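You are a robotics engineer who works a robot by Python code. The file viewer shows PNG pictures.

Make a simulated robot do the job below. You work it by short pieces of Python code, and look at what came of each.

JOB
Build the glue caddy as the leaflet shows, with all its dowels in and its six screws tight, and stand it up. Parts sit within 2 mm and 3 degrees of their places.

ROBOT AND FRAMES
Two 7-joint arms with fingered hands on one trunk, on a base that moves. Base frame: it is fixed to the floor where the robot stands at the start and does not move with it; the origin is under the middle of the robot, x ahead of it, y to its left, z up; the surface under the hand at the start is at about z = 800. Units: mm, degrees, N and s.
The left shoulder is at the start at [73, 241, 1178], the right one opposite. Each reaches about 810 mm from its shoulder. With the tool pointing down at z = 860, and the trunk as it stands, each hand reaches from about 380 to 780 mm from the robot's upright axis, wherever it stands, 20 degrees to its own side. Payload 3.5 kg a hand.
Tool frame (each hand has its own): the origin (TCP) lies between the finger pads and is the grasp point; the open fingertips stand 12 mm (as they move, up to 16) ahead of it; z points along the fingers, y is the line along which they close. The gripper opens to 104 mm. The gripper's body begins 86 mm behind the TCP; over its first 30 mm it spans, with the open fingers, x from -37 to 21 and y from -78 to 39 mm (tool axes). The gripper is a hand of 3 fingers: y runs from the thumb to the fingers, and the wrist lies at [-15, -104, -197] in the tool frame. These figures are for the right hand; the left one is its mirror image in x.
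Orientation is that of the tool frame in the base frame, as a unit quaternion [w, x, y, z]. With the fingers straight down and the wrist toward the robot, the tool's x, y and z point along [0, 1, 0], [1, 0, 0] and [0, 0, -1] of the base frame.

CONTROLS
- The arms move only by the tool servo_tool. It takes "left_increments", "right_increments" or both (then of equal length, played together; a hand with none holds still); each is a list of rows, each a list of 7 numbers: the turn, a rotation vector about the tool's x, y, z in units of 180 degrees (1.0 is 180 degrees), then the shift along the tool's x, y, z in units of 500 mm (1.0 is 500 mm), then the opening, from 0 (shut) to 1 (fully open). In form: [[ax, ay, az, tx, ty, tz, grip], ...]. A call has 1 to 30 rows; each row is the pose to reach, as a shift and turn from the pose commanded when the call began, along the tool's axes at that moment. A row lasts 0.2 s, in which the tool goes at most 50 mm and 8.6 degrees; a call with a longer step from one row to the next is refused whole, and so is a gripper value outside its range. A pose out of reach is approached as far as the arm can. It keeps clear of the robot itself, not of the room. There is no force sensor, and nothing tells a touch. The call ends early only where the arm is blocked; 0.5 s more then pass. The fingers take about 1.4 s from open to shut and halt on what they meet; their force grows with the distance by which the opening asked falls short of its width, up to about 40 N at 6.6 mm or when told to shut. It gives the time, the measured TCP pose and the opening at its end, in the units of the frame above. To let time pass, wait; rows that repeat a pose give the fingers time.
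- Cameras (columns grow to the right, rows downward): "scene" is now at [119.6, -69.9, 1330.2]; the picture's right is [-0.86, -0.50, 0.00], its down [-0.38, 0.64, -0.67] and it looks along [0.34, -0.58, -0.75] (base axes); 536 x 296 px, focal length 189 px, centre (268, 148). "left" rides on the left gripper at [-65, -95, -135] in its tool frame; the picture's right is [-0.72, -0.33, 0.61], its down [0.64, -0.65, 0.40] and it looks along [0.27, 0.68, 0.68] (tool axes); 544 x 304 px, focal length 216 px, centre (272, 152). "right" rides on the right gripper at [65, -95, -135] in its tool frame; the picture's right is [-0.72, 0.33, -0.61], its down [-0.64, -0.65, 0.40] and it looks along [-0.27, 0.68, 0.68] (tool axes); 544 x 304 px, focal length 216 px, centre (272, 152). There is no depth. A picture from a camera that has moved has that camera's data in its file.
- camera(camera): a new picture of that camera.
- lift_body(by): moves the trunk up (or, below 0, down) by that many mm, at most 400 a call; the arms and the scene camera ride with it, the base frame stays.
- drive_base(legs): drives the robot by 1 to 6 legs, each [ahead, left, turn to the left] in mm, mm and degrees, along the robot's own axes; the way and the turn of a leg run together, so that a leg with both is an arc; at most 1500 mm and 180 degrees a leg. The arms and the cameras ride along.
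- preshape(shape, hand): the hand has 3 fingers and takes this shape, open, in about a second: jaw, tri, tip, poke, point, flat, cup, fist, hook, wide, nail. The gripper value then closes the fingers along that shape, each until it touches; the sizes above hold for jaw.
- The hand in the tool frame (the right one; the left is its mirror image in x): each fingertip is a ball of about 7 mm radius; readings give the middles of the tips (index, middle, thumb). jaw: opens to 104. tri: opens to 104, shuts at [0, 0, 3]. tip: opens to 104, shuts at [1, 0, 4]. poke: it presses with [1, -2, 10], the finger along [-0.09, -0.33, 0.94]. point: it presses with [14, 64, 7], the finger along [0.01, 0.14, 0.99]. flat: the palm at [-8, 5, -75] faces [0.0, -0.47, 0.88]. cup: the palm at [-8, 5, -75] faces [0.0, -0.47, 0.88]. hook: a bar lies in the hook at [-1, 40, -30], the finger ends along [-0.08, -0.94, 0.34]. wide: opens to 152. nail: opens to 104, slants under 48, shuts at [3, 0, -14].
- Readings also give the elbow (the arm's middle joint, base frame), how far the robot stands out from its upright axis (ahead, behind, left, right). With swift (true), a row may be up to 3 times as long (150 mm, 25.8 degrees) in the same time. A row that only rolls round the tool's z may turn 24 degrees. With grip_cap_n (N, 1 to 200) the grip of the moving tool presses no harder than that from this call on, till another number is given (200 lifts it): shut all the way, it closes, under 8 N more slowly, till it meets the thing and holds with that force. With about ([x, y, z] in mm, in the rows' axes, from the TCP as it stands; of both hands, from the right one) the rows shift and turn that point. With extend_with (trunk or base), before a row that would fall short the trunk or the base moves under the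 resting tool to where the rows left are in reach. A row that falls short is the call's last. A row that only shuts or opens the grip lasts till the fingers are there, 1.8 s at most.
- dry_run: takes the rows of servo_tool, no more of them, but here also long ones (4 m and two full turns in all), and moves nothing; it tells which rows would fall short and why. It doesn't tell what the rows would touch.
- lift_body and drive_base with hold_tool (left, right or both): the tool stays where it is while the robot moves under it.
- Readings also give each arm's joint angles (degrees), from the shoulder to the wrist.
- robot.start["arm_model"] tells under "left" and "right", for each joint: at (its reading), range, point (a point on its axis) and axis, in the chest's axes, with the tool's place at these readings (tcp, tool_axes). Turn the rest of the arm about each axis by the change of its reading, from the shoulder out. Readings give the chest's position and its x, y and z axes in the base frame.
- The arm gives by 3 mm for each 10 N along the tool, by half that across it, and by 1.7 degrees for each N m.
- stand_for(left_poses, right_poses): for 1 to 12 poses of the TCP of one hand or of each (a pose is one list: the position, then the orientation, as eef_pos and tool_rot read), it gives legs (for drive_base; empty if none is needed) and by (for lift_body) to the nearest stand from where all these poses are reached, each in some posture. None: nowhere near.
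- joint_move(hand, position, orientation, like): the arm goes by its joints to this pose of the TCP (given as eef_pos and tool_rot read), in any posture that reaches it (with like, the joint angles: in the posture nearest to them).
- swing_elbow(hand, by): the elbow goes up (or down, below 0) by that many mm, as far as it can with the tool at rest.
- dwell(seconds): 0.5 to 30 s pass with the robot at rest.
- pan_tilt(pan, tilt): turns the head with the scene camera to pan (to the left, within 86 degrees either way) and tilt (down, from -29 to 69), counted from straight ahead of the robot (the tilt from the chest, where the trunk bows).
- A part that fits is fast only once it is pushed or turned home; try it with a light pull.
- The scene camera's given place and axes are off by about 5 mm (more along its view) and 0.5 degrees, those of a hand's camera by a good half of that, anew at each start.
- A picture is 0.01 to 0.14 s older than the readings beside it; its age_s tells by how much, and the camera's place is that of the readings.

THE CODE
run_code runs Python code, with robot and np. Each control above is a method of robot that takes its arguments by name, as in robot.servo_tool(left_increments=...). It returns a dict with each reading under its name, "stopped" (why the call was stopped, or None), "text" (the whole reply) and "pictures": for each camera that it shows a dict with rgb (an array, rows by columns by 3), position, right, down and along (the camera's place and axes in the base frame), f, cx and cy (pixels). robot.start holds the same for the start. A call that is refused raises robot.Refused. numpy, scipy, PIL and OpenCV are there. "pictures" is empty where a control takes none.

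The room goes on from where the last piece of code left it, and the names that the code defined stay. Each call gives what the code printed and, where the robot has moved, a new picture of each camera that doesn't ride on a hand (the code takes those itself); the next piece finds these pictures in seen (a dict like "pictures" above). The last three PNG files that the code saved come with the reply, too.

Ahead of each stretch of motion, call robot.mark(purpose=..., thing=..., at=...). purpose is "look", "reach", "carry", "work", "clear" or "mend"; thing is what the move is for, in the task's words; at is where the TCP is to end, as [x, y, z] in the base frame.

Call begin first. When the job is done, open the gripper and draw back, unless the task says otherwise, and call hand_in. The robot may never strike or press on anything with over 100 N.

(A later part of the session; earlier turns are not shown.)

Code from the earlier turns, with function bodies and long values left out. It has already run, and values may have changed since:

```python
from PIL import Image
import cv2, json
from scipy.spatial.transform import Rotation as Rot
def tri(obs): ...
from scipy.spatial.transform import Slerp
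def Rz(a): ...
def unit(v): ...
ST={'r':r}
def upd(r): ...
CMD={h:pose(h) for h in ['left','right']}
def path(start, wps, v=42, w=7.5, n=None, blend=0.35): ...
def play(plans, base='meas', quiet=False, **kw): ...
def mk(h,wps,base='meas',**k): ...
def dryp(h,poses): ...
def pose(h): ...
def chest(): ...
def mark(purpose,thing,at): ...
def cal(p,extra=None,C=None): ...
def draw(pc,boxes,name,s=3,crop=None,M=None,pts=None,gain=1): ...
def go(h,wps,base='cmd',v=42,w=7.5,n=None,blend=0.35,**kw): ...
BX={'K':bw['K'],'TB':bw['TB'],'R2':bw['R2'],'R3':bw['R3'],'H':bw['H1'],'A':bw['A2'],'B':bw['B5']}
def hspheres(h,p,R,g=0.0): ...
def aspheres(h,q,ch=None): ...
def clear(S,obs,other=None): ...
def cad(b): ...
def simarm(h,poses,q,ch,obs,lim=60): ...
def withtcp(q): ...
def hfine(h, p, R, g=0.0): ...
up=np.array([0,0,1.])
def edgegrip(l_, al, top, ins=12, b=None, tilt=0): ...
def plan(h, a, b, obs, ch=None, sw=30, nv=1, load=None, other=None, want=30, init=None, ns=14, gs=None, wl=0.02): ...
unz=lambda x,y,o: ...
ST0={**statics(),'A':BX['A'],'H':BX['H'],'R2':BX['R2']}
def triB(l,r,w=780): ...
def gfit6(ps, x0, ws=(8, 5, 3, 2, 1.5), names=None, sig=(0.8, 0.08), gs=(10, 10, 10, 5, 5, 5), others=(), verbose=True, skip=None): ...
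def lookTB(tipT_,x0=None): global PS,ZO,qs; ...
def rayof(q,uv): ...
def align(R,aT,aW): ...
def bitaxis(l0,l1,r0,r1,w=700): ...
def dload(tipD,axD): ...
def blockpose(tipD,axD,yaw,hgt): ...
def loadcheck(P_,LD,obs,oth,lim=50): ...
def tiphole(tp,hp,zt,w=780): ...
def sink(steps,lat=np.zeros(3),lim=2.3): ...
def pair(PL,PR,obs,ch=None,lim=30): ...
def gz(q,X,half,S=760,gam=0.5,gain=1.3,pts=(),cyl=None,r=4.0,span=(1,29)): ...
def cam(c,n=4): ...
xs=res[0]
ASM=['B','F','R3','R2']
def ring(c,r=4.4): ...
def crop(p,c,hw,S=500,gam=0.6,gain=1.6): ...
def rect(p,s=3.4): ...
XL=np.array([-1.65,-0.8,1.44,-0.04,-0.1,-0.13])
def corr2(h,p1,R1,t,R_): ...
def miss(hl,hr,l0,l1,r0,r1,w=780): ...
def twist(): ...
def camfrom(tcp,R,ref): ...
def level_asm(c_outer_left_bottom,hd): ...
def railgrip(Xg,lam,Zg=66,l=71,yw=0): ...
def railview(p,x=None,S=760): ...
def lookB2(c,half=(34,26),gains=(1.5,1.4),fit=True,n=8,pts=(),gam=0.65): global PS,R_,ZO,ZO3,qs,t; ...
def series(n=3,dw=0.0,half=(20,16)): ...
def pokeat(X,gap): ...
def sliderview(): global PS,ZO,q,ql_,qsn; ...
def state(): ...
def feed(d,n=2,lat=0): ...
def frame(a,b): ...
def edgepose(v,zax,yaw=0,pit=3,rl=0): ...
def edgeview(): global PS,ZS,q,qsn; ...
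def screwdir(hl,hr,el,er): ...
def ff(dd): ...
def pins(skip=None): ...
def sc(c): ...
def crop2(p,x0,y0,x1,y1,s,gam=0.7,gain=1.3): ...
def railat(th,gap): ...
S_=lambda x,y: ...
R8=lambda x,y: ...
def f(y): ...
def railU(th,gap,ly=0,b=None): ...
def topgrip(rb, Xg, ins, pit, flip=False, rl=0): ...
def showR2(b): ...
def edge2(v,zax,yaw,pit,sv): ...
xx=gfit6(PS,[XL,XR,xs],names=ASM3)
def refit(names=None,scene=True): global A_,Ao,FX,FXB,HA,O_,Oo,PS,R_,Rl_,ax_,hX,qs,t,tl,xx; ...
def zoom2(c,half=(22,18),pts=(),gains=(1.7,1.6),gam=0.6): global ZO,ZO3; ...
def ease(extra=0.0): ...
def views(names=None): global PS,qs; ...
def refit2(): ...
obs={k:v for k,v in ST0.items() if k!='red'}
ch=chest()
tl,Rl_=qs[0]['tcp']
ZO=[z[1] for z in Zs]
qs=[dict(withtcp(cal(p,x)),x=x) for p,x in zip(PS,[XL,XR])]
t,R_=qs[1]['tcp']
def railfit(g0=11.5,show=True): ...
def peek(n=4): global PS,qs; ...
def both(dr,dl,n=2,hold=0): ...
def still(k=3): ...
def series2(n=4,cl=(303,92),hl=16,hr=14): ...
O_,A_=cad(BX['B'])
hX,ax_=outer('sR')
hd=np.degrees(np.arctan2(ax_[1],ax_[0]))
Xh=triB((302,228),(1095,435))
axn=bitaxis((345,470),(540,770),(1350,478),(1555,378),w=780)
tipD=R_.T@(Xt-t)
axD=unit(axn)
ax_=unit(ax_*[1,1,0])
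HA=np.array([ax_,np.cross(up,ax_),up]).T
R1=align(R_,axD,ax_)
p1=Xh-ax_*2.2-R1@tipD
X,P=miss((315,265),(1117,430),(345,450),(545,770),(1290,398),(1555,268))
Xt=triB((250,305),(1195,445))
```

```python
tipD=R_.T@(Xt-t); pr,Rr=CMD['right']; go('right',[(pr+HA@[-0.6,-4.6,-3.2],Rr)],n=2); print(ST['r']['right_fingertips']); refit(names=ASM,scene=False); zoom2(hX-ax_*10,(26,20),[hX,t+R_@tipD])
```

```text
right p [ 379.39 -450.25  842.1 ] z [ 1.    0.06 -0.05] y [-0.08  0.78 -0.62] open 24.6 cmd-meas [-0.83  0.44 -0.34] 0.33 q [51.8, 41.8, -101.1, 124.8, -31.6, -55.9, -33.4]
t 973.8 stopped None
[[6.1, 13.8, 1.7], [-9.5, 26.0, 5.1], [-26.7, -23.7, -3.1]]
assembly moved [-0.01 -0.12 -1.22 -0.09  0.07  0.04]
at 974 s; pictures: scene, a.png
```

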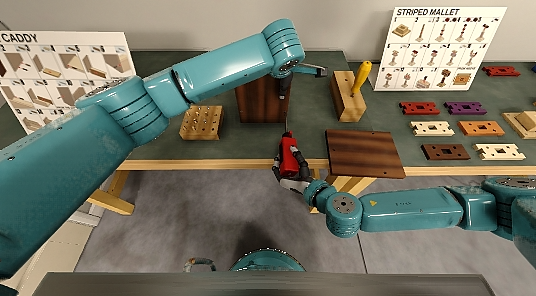

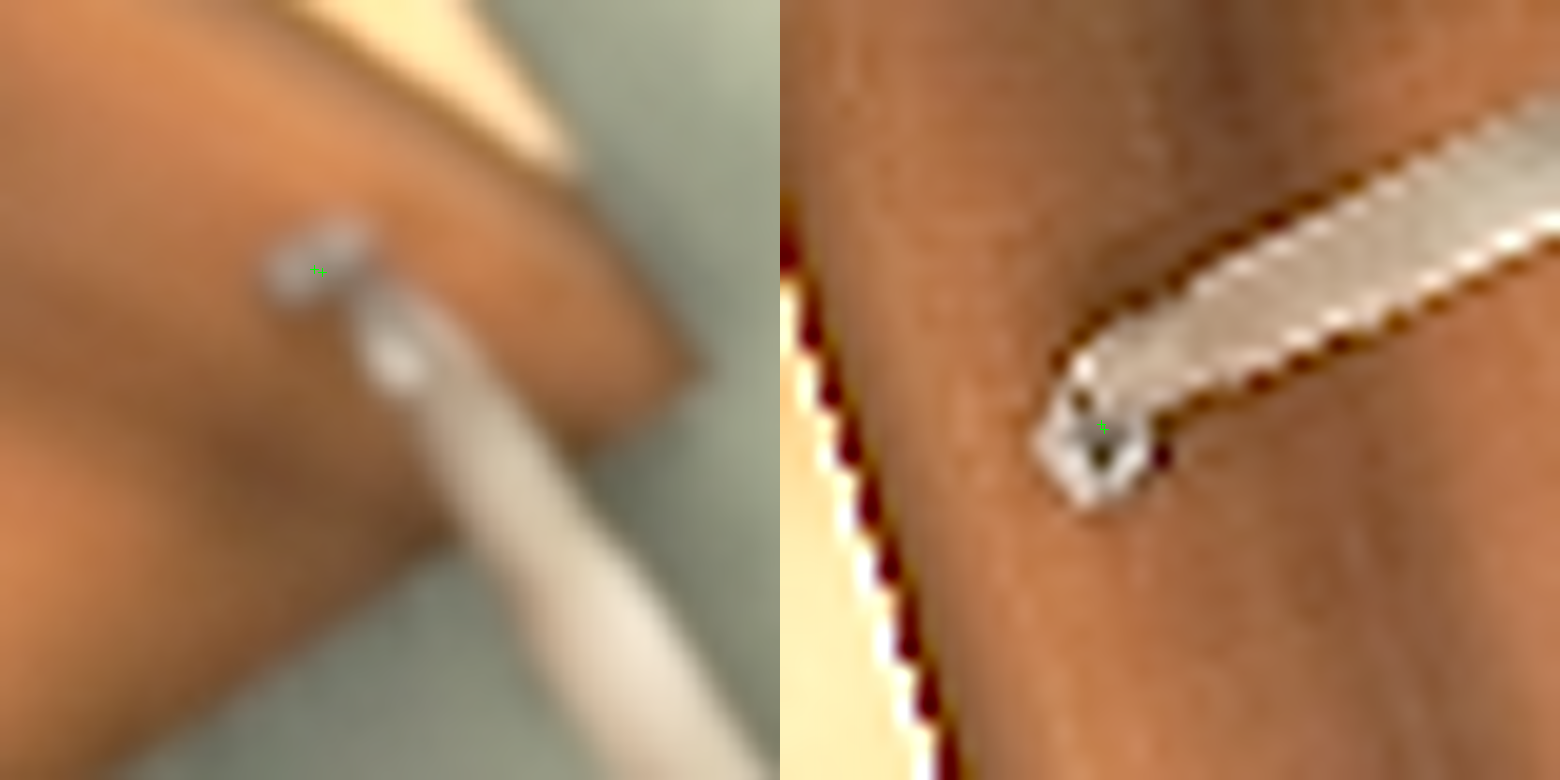

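```python
X,P=miss((315,265),(1098,442),(470,425),(690,770),(1200,335),(1555,165)); e=HA.T@(P-X)
pr,Rr=CMD['right']; lat=-HA@[0,e[1],e[2]]*0.85
play({'right':[(pr+lat,Rr,0),(pr+lat+ax_*2.5,Rr,0),(pr+lat+ax_*4.5,Rr,0)]},'cmd'); m0=pose('right')[0].copy(); state()
refit(names=ASM,scene=False); zoom2(hX-ax_*10,(26,20),[hX])
```

```text
rel hole [-0.04 -0.48  0.6 ] tool [-18.6 -13.1 153.8] [array([ 0.1, -0.1]), array([ 0.1, -0.1])]
bit line - head [ 0.   -2.1  -3.28]
right p [ 381.2  -447.49  843.6 ] z [ 1.    0.06 -0.05] y [-0.08  0.78 -0.62] open 24.9 cmd-meas [ 1.86 -0.54  0.95] 0.43 q [52.2, 41.7, -100.9, 125.0, -30.9, -55.8, -33.8]
t 974.7 stopped None
t 974.7 adv [0. 0. 0.] defl [ 1.9 -0.5  0.9] twist [ 0.06 -0.3  -0.3 ] roll -34
assembly moved [-0.37 -0.35  0.84  0.01 -0.05 -0.01]
at 975 s; pictures: scene, a.png
```

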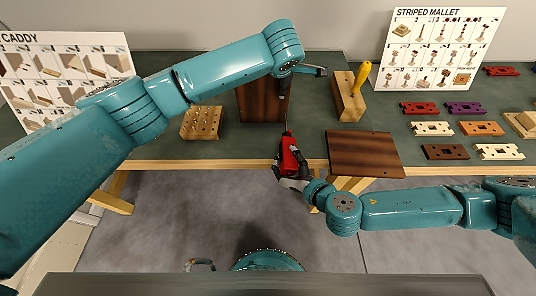

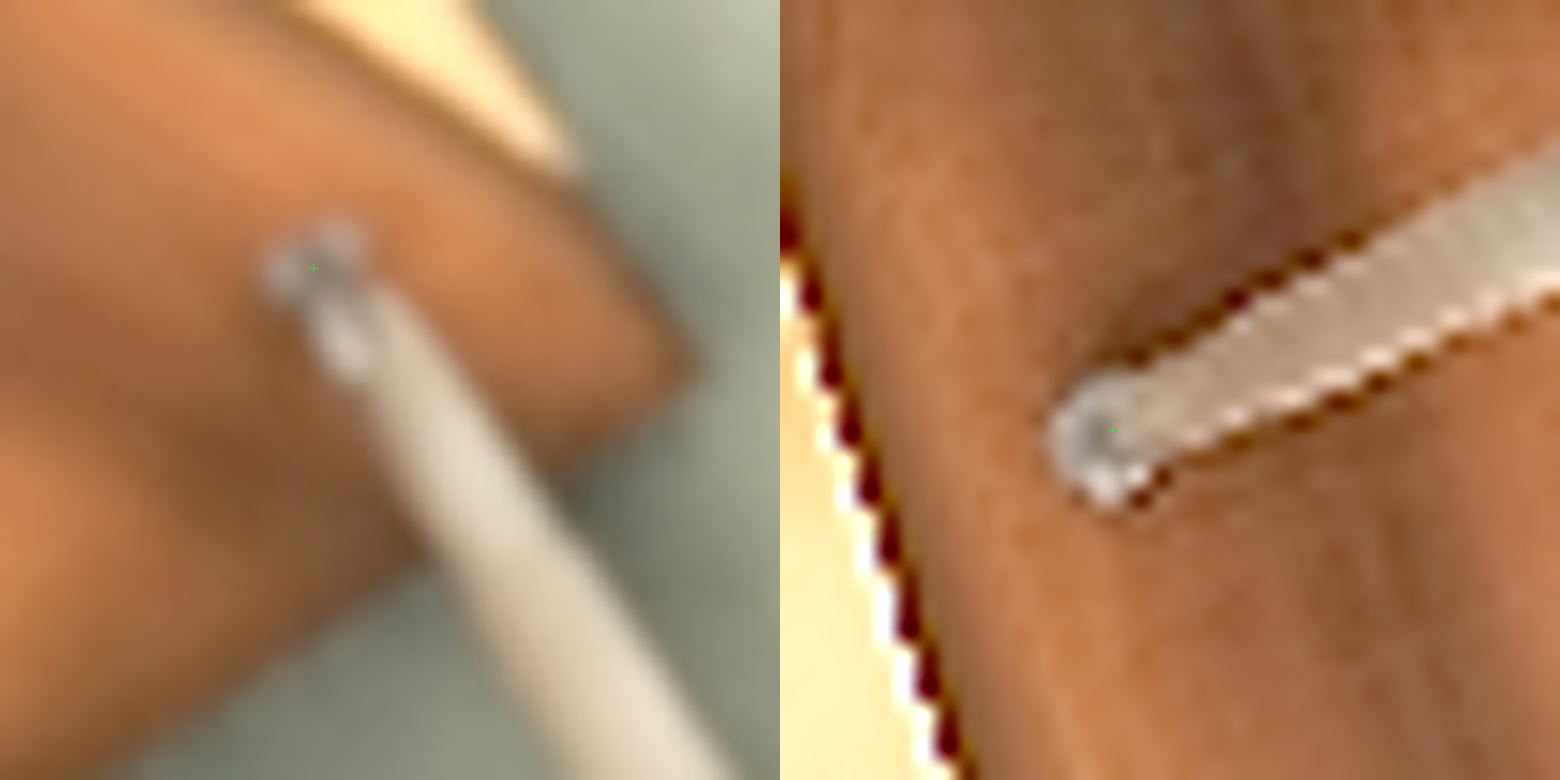

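```python
mark('work','screw',pose('right')[0])
def shot(): 
    return np.vstack([gz(cal(cam(h,3),x),hX-ax_*4,hf,S=390,gam=0.65,gain=1.45)[0] for h,x,hf in (('left',xx[0],14),('right',xx[1],12))])
SH=[shot()]; feed(6,2,ff(6)); SH.append(shot()); feed(7,3,ff(6)); SH.append(shot()); upd(robot.dwell(seconds=1.0)); state(); SH.append(shot()); Image.fromarray(np.hstack(SH)).save('a.png')
```

```text
t 975.4 adv [ 1.7 -1.1  1.6] defl [ 6.1 -0.9  0.8] twist [-0.31 -0.44 -0.41] roll -36
t 976.2 adv [ 4.2 -4.4  1.6] defl [10.6  0.8  2.4] twist [-0.66 -0.3  -0.98] roll -40
t 977.3 adv [ 6.8 -2.6  2.6] defl [ 8.  -1.   1.4] twist [-0.6  -0.18 -0.94] roll -40
at 977 s; pictures: scene, a.png
```

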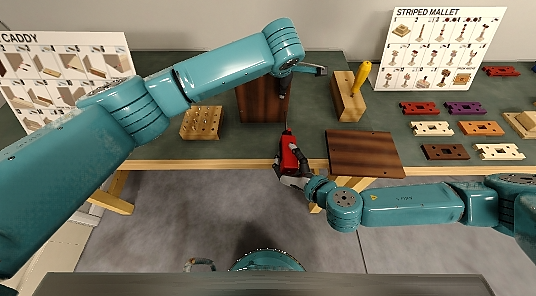

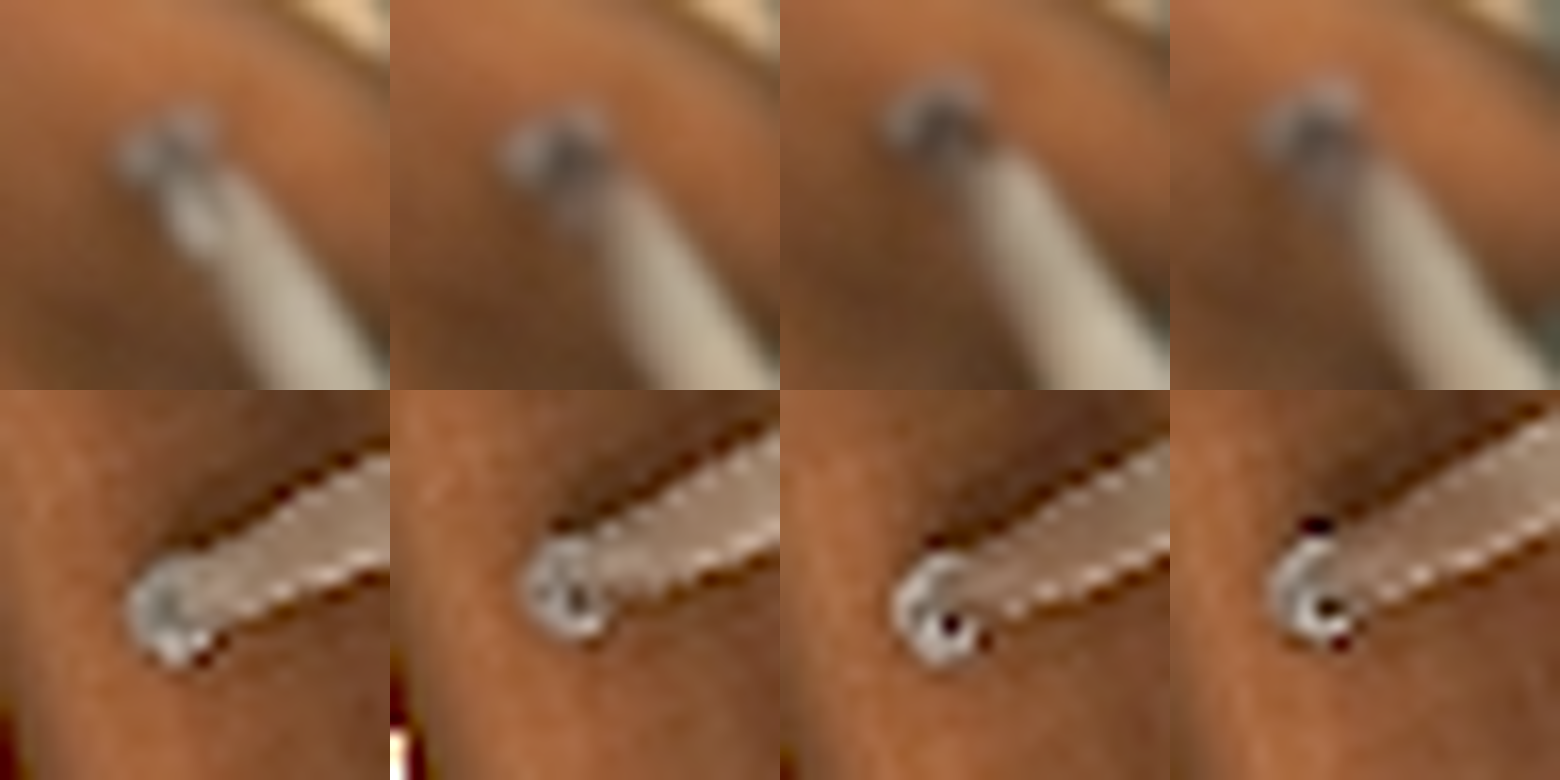

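```python
SH=[shot()]; feed(7.5,3,ff(4)); SH.append(shot()); upd(robot.dwell(seconds=1.0)); state(); SH.append(shot()); Image.fromarray(np.hstack(SH)).save('a.png'); print(CMD['left'][0]-pose('left')[0],ST['r']['right_fingertips'])
```

```text
t 978.1 adv [ 6.8 -3.9  1.1] defl [15.5 -0.6  3.9] twist [-0.88 -0.12 -1.05] roll -42
t 979.1 adv [ 9.9 -3.5  1.5] defl [12.5 -1.   3.5] twist [-0.98 -0.08 -1.12] roll -42
[ -3.67  -0.06 -17.6 ] [[7.1, 12.2, 1.0], [-9.4, 26.3, 5.3], [-30.5, -20.8, -5.4]]
at 979 s; pictures: scene, a.png
```

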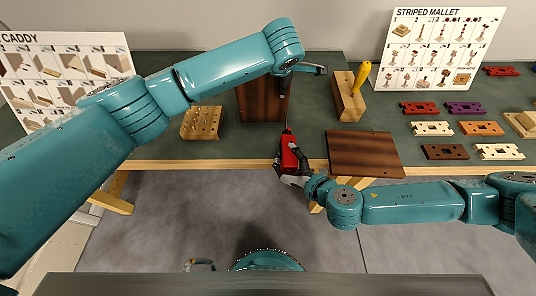

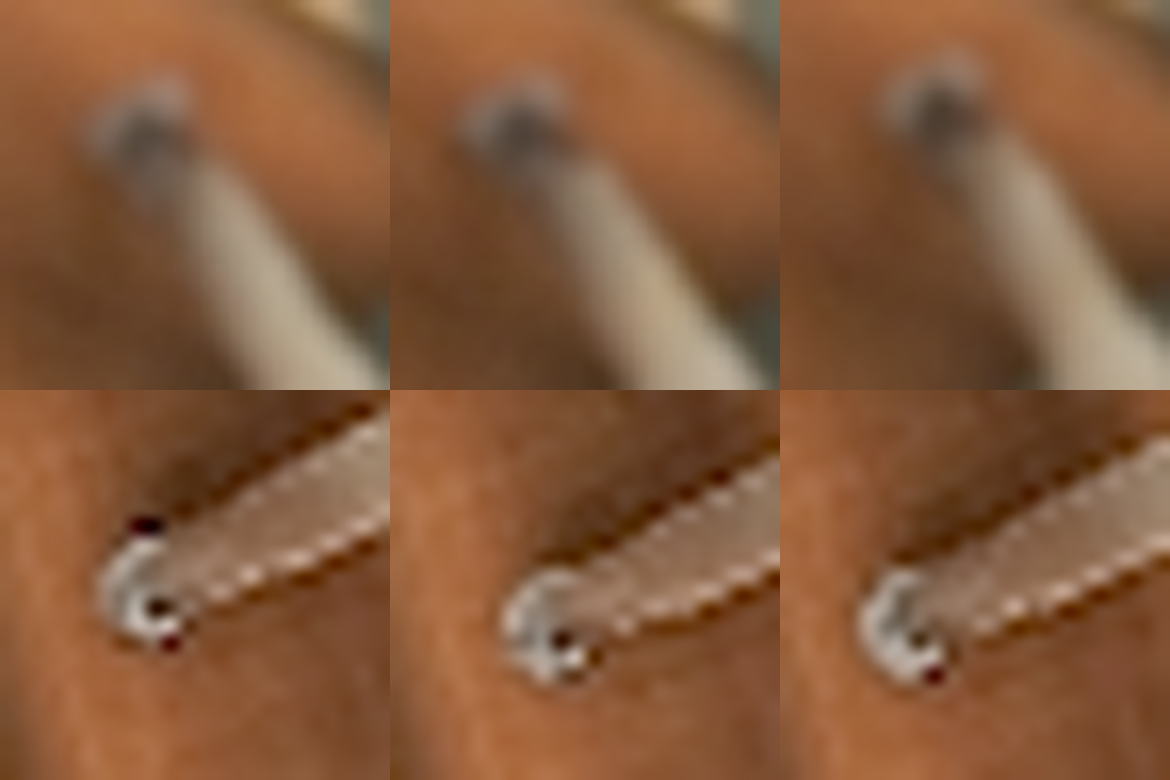

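```python
mark('clear','screw',pose('right')[0]-ax_*22)
pm,Rm=pose('right'); p0,R0=CMD['right']; pu=pm-ax_*2; pl,Rl=CMD['left']; plm=pose('left')[0]-up*1.0
wp=[(p0+(pu-p0)*(k+1)/3,R0,0) for k in range(3)]+[(pu-ax_*d+up*e,R0,0) for d,e in ((6,0),(16,3))]
wl=[(pl,Rl,0)]*2+[(pl+(plm-pl)*(k+1)/3,Rl,0) for k in range(3)]
play({'right':wp,'left':wl},'cmd',quiet=True); state(); refit(names=ASM); print(np.degrees(np.arctan2(A_[1,2],A_[0,2])),A_[2].round(3),BX['B'][0].round(1),(A_.T@(tl-O_)).round(1),ST['r']['right_fingertips'])
zoom2(hX-ax_*28,(40,28),[hX])
```

```text
t 981.3 adv [-7.4 -3.7  5.1] defl [-0.7  0.2 -0.6] twist [ 0.15 -0.08 -0.16] roll -34
assembly moved [0.93 0.03 1.24 0.12 0.04 1.73]
1.6243166863986296 [0. 1. 0.] [ 544.9 -367.7  905.3] [-57.3 129.9  -6.7] [[6.7, 14.8, 2.1], [-9.1, 25.8, 4.6], [-26.6, -22.9, -3.9]]
at 981 s; pictures: scene, a.png
```

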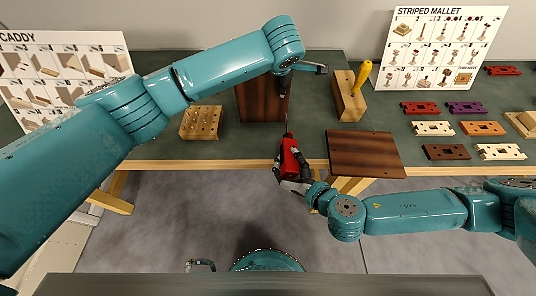

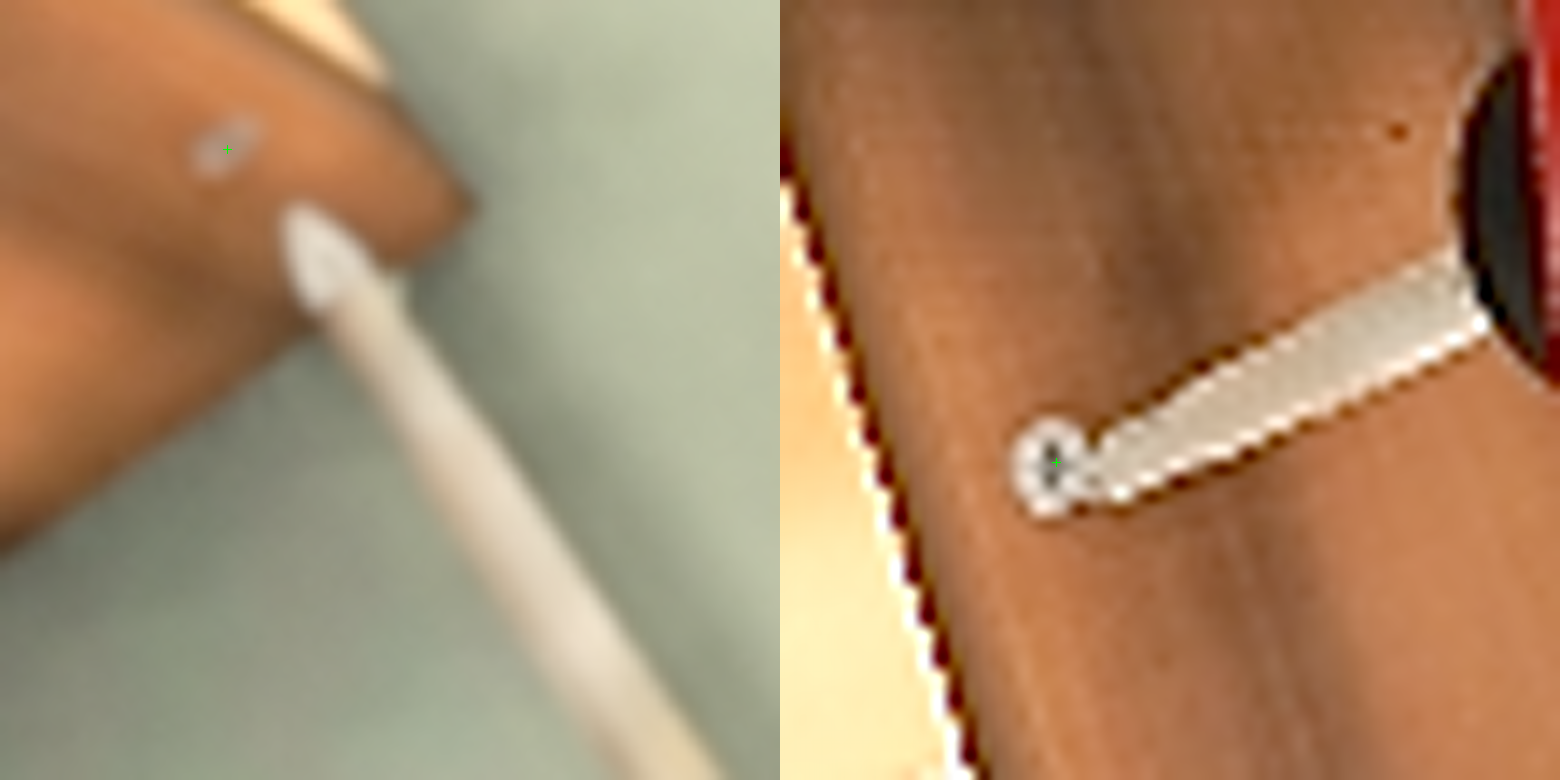

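```python
Xt=triB((297,205),(1075,483)); axn=bitaxis((375,325),(665,770),(1170,435),(1470,290),w=780); tipD=R_.T@(Xt-t); axD=unit(axn); LD=dload(tipD,axD)
obs.update({k:BX[k] for k in ASM}); ql=np.array(ST['r']['left_joint angles']); oth=np.vstack([hspheres('left',*pose('left'),0.2),aspheres('left',ql,ch)])
a=(*CMD['right'],0.0); pb,Rb=blockpose(tipD,axD,-28,18); b=(pb,Rb,0.0); sl=Slerp([0,1],Rot.from_matrix([a[1],Rb]))
init=[(np.array([372,-520,895.]),sl(0.12).as_matrix(),0),(np.array([440,-625,965.]),sl(0.42).as_matrix(),0),(np.array([580,-725,1112.]),sl(0.85).as_matrix(),0),(pb+up*35,Rb,0)]
Vr=plan('right',a,b,obs,load=LD,other=oth,want=35,init=init,ns=22)
Pr=path(a,Vr); simarm('right',Pr,np.array(ST['r']['right_joint angles']),ch,obs); loadcheck(Pr,LD,obs,oth); dryp('right',Pr)
```

```text
rel hole [-9.69 -3.16  2.56] tool [-14.7 -12.7 153.5] [array([-0. ,  0.1]), array([-0.1,  0. ])]
tool [-0.01 -0.07  1.  ] hole [ 1.   -0.03  0.  ]
via [([361.0, -521.0, 890.0], 6), ([434.0, -618.0, 946.0], 10), ([572.0, -724.0, 1112.0], 0), ([679.0, -662.0, 1073.0], 0)] viol 0.0
 n 24 err 0.0 jm 7 [ 85.  14. -37.  49.  15. -84.  42.] sw 39 elbow [ 315. -679. 1135.] {}
load {'table': (44, 0), 'TB': (15, 23), 'yellow': (33, 7), 'B': (19, 0), 'R3': (33, 0)}
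every row is in reach
right fingertips at the last pose, as now bent (base frame): [[407.0, -870.0, 1040.0], [401.0, -889.0, 1038.0], [356.0, -862.0, 1042.0]]
at 981 s; pictures: scene
```

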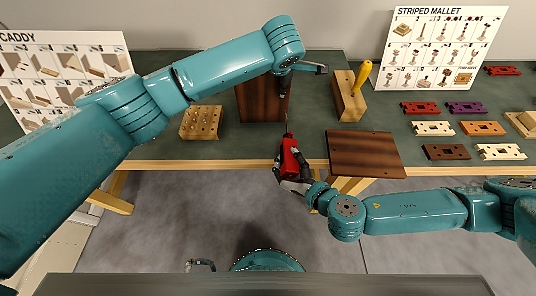

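```python
mark('carry','screwdriver',pb)
pl,Rl=CMD['left']; Pl=[(pl,Rl,0)]*5+path((pl,Rl,0),[(pl+np.array([16,0,1.5]),Rz(-3)@Rl,0)],n=7)
r=play({'right':Pr,'left':Pl},'cmd'); print([l for l in r['text'].split('\n') if 'reach' in l or 'short' in l]); t,R_=lookTB(tipD)
```

```text
right p [ 680.22 -657.79 1043.2 ] z [ 0.07 -0.04 -1.  ] y [ 0.88 -0.47  0.08] open 23.0 cmd-meas [ 2.05  1.71 -1.44] 0.45 q [83.3, 13.8, -35.2, 52.0, 13.4, -85.4, 41.5]
left p [ 559.86 -427.42  929.  ] z [-0. -0. -1.] y [ 1.   -0.05 -0.  ] open 7.5 cmd-meas [ 2.28  1.24 -0.4 ] 0.26 q [80.2, 0.5, -72.9, 69.1, 34.8, -80.4, 61.7]
t 986.6 stopped None
[]
scene [ 0.01  0.57 -0.53 -0.03  0.   -0.03] [(38, 0.08), 0, 0]
right [-0.75  1.15 -1.32 -0.09 -0.05  0.  ] [(49, 0.09), 0, 0]
no slip: tip-hole [-3.5 -0.8 19.3]
at 987 s; pictures: scene, a.png
```

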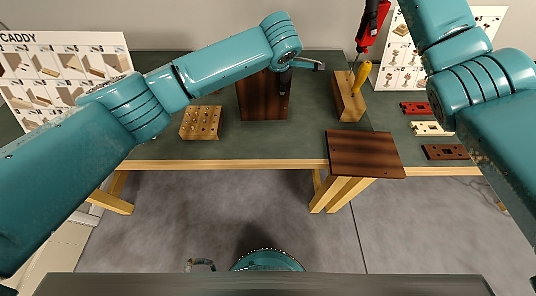

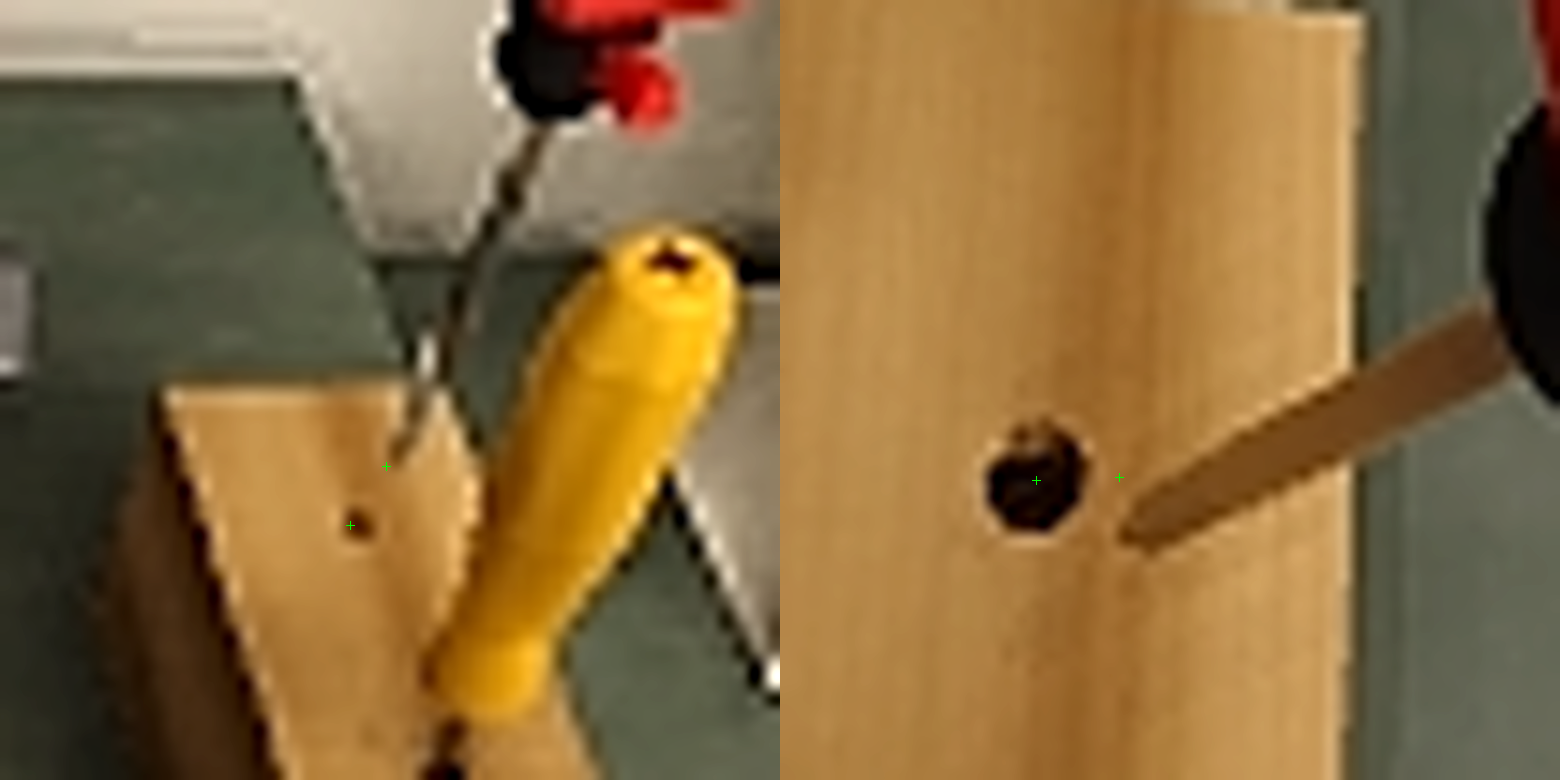

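```python
X,Hh=tiphole((1122,538),(1035,479),152.5)
Xt,e=tri([(qs[0],*unz(390,470,ZO[0])),(qs[1],*unz(1122-780,538,ZO[1]))]); print('tri',(R_.T@(Xt-t)).round(1),(Xt-Hh).round(1),e)
n1=np.cross(rayof(qs[0],unz(545,125,ZO[0])),rayof(qs[0],unz(398,452,ZO[0]))); n2=np.cross(rayof(qs[1],unz(1495-780,333,ZO[1])),rayof(qs[1],unz(1180-780,505,ZO[1])))
d=unit(np.cross(n1,n2)); d*=-np.sign(d[2]); print('axis world',d.round(3),'tool',(R_.T@d).round(3)); f_=np.array(ST['r']['right_fingertips']); cb=(f_[:2].mean(0)+f_[2])/2; tipD=R_.T@(X-t); a2=unit(tipD-cb); print(a2)
axD=unit(a2+R_.T@d); HOLE_D=Hh.copy(); p1,R1=blockpose(tipD,axD,-28,5)
go('right',[corr2('right',p1,R1,t,R_)],n=3); t,R_=lookTB(tipD,x0=[q['x'] for q in qs])
```

```text
tip tool [-17.7 -17.5 152.5] tip-hole [-9.2 -1.2 19.9] hole [ 674.9 -667.5  869.6]
tri [-16.4 -18.4 149.5] [-9.6  0.4 22.9] [array([ 0.1, -0. ]), array([-0.3, -0.1])]
axis world [-0.06  0.05 -1.  ] tool [ 0.01 -0.16  0.99]
[-0.01 -0.1   0.99]
right p [ 685.04 -652.33 1029.3 ] z [ 0.11 -0.06 -0.99] y [ 0.87 -0.47  0.13] open 23.1 cmd-meas [-0.12  1.75 -2.5 ] 0.51 q [80.8, 13.6, -36.3, 53.8, 11.0, -83.0, 43.8]
t 988.5 stopped None
scene [-0.15  0.64 -0.44 -0.03  0.   -0.02] [(40, 0.1), 0, 0]
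right [-0.73  0.75 -1.11 -0.05 -0.06 -0.02] [(44, 0.11), 0, 0]
no slip: tip-hole [ 1.7 -0.4  5.9]
at 989 s; pictures: scene, a.png
```

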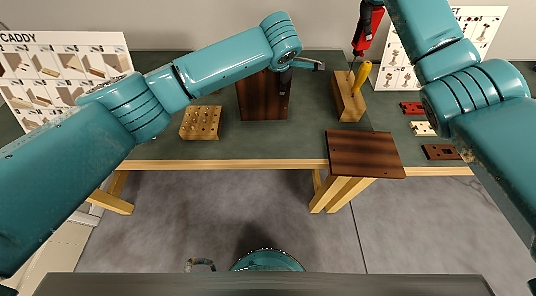

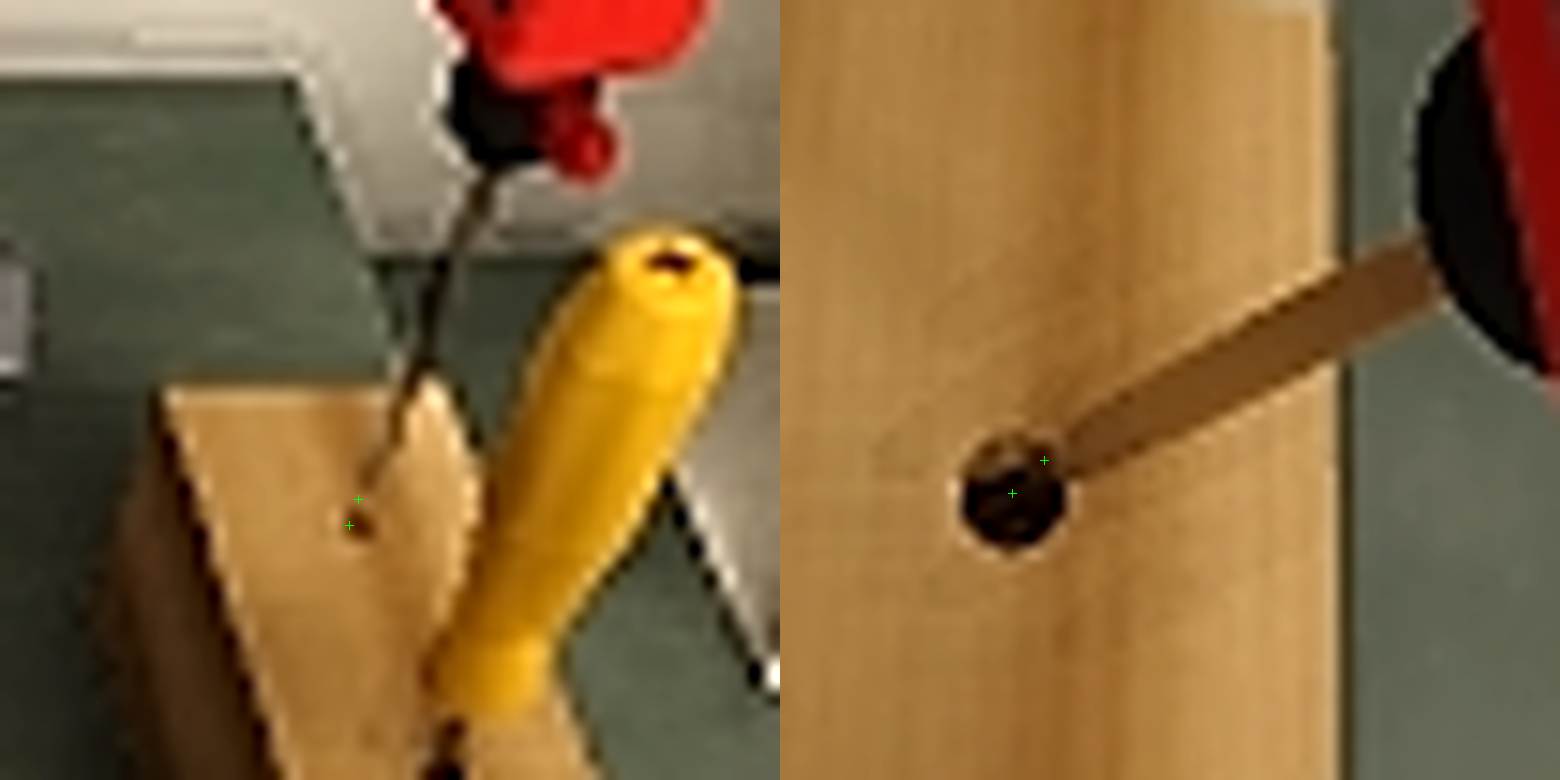

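```python
ok=sink([(-13,2),(-26,2),(-20,2),(-5,1)],lat=np.array([-0.9,0,0]),lim=4.2); print(ok); t,R_=lookTB(tipD,x0=[q['x'] for q in qs])
```

```text
[ 683.7 -651.8 1015.5] [ 0.4  1.2 -1.7] -42
[ 684.6 -652.   989.1] [-0.6  1.4 -1.3] -42
[ 683.5 -652.5  969.5] [ 0.5  1.9 -1.7] -42
[ 685.1 -652.3  966.6] [-1.1  1.7 -3.8] -42
True
scene [-0.09  0.58 -0.49 -0.03  0.   -0.03] [(38, 0.08), 0, 0]
right [-0.3   0.78 -1.16 -0.06 -0.01 -0.01] [(49, 0.13), 0, 0]
no slip: tip-hole [  1.7  -1.4 -58. ]
at 991 s; pictures: scene, a.png
```

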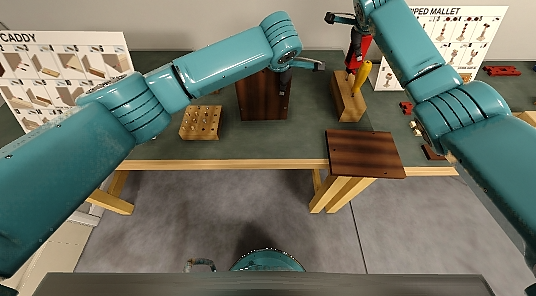

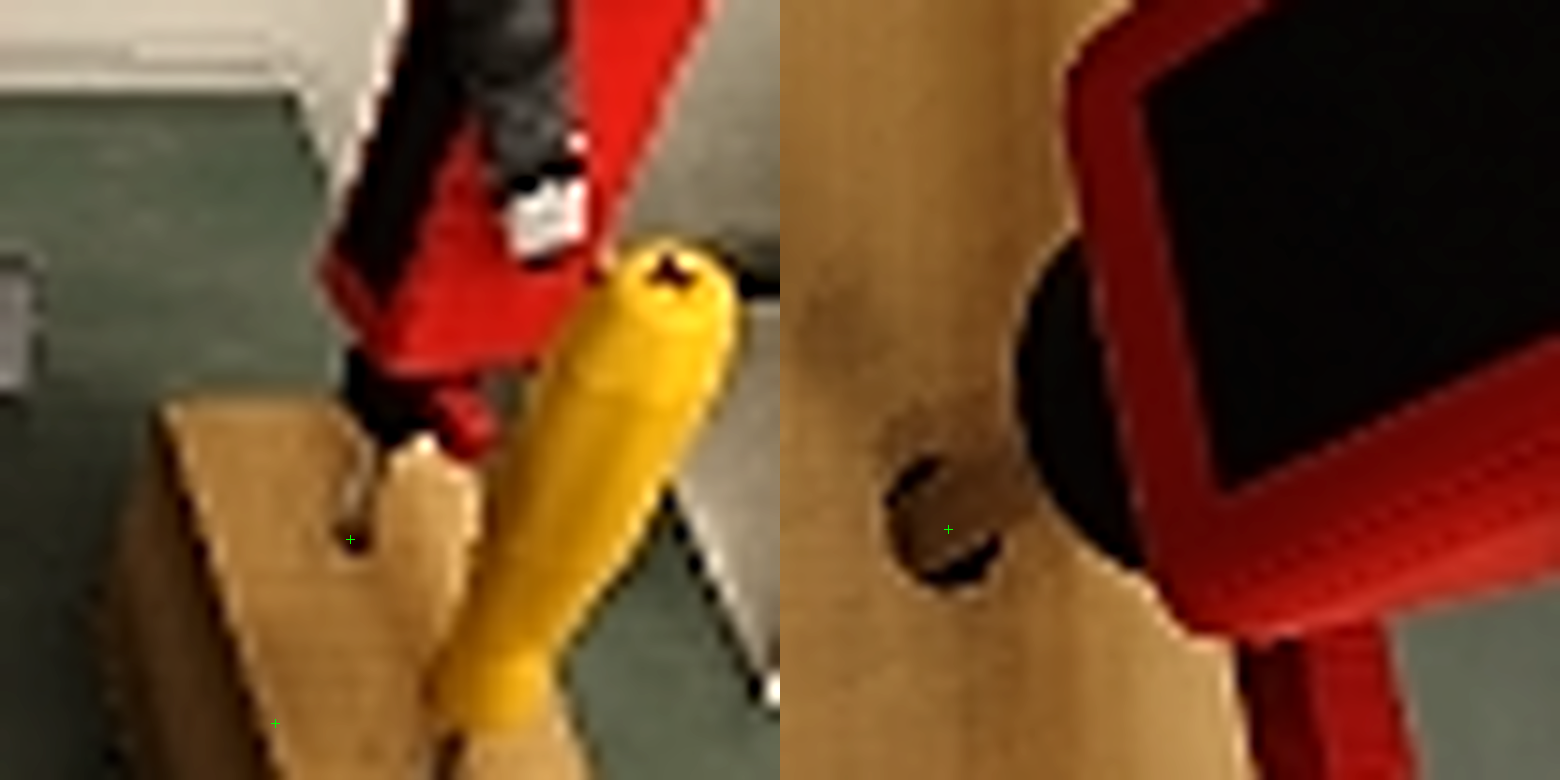

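```python
mark('clear','screwdriver',pose('right')[0]+up*110)
play({'right':[(*CMD['right'],0.75)],'left':[(*CMD['left'],0.48)]},'cmd')
BX.update(level_asm((549.5,-288),0.5))
PS=[cam('left',8),cam('scene',8)]; xx=gfit6(PS,[XL,xs],names=ASM); print(np.round(xx,2))
def relevel():
    global O_,A_,hd
    O_,A_=cad(BX['B']); hd=np.degrees(np.arctan2(A_[1,2],A_[0,2])); c0=BX['B'][0].copy(); print('centre',c0.round(1),'heading',hd.round(2),A_[2].round(3)); BX.update(level_asm((O_+A_@[80,0,-18])[:2],hd)); dd=c0-BX['B'][0]; dd[2]=0
    BX.update({k:(BX[k][0]+dd,BX[k][1],BX[k][2]) for k in ASM}); O_,A_=cad(BX['B'])
relevel()
Image.fromarray(np.vstack([cv2.resize(draw(cal(p,x),{k:BX[k] for k in ASM},None,2,gain=1.2),(1088,608)) for p,x in zip(PS,xx)])).save('a.png')
gp,gR=edgegrip(30,-55,'fingers',ins=17); pl,Rl=CMD['left']; sl=Slerp([0,1],Rot.from_matrix([Rl,gR]))
WL=[(pl+up*70+A_[:,0]*25,Rl,0.48),(pl+up*100+A_[:,0]*70,sl(0.45).as_matrix(),0.47),(gp-gR[:,2]*22+up*8,gR,0.45),(gp,gR,0.45)]
PL=mk('left',WL,'cmd'); pr,Rr=CMD['right']; PR=mk('right',[(pr+up*108,Rr,0.75)],'cmd',n=6)
obs=dict(ST0); obs.update({k:BX[k] for k in ASM}); pair(PL,PR,obs); ql=simarm('left',PL,np.array(ST['r']['left_joint angles']),chest(),obs); print([round(min(clear(hfine('left',*x),{k:BX[k] for k in ASM}).values())) for x in PL])
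```

```text
right p [ 684.86 -652.4   964.6 ] z [ 0.11 -0.06 -0.99] y [ 0.88 -0.47  0.13] open 76.4 cmd-meas [-0.84  1.82 -1.8 ] 0.48 q [74.9, 14.5, -39.0, 53.5, 10.4, -76.8, 47.6]
left p [ 562.15 -425.87  929.6 ] z [-0.    0.01 -1.  ] y [ 1.   -0.05 -0.  ] open 49.7 cmd-meas [-0.01 -0.32 -1.  ] 0.46 q [80.4, 0.3, -73.0, 68.4, 34.6, -80.3, 61.4]
t 992.8 stopped None
assembly moved [-3.29 -2.27  3.01 -0.38  0.75  2.32]
[[-1.34 -0.94  1.   -0.06 -0.08 -0.13]
 [-0.5  -0.71 -1.19 -0.01  0.01  0.19]]
centre [ 555.9 -370.2  908.2] heading 2.82 [-0.01  1.   -0.01]
apart [84, 94, 118, 147, 174, 196, 215, 228, 238, 245, 246] ikerr 0.0 jm 47 29 {('L', 'B'): (6, 0), ('R', 'red'): (2, 0)}
 n 11 err 0.0 jm 25 [ 54.  30. -43.  97.  54. -49.  66.] sw 49 elbow [ 234.   -9. 1009.] {'B': (7, 0)}
[6, 12, 12, 12, 14, 15, 15, 14, 14, 13, 13]
at 993 s; pictures: scene, a.png
```

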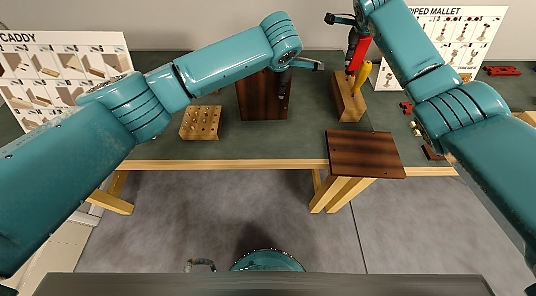

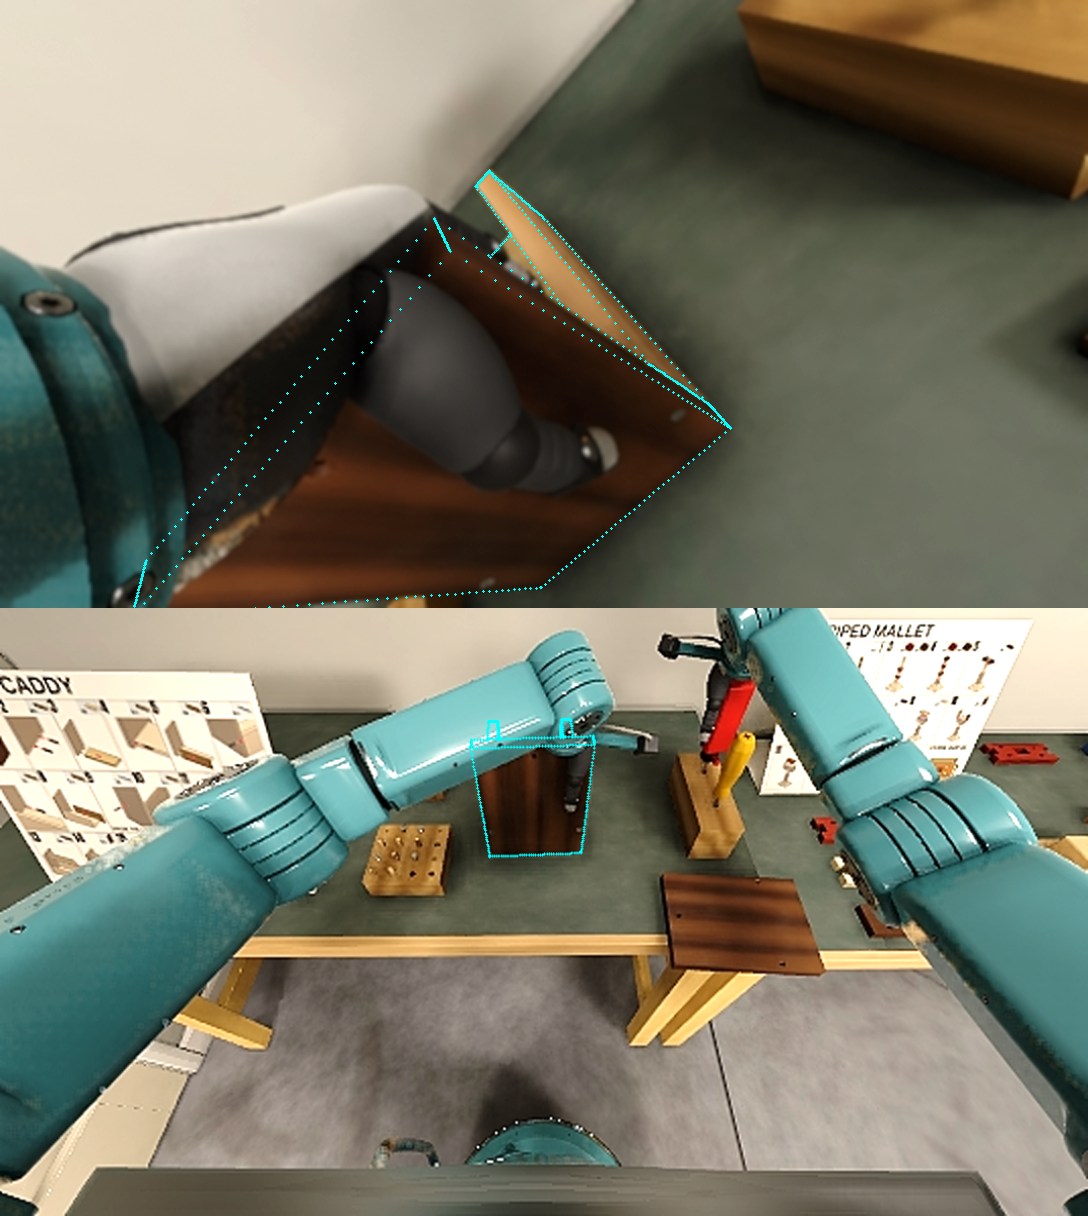

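```python
mark('reach','first side panel',gp)
play({'left':PL,'right':PR},'cmd')
PS=[cam('left',8),cam('right',4),cam('scene',8)]; xx=gfit6([PS[0],PS[2]],[XL,xs],names=ASM); print(np.round(xx,2))
q_=withtcp(cal(PS[0],xx[0])); t,R_=q_['tcp']; O_,A_=cad(BX['B']); print('tcp in caddy',(A_.T@(t-O_)).round(1), 'cmd-true',(CMD['left'][0]-t).round(1))
Image.fromarray(np.vstack([draw(q_,{k:BX[k] for k in ASM},None,2,gain=1.2),cv2.resize(PS[1]['rgb'],None,fx=2,fy=2)])).save('a.png'); relevel()
```

```text
left p [ 552.12 -340.24  993.  ] z [ 0.04 -0.82 -0.58] y [1.   0.05 0.  ] open 48.6 cmd-meas [2.3  0.02 0.2 ] 0.33 q [55.1, 30.9, -44.1, 97.1, 53.8, -47.9, 67.3]
right p [ 685.05 -651.79 1072.1 ] z [ 0.11 -0.06 -0.99] y [ 0.88 -0.47  0.13] open 77.1 cmd-meas [-1.03  1.21 -1.3 ] 0.48 q [86.0, 13.1, -36.5, 52.0, 12.5, -86.0, 41.9]
t 995.5 stopped None
assembly moved [-0.49 -0.28 -1.43 -0.16  0.12 -0.11]
[[-1.37 -1.32  1.13 -0.06 -0.07 -0.13]
 [-0.24 -0.13 -0.98 -0.06  0.03  0.18]]
tcp in caddy [ 31.4 194.1  -7.2] cmd-true [-1.5 -1.5  0.4]
centre [ 555.4 -370.5  903.8] heading 2.71 [-0.  1. -0.]
at 996 s; pictures: scene, a.png
```

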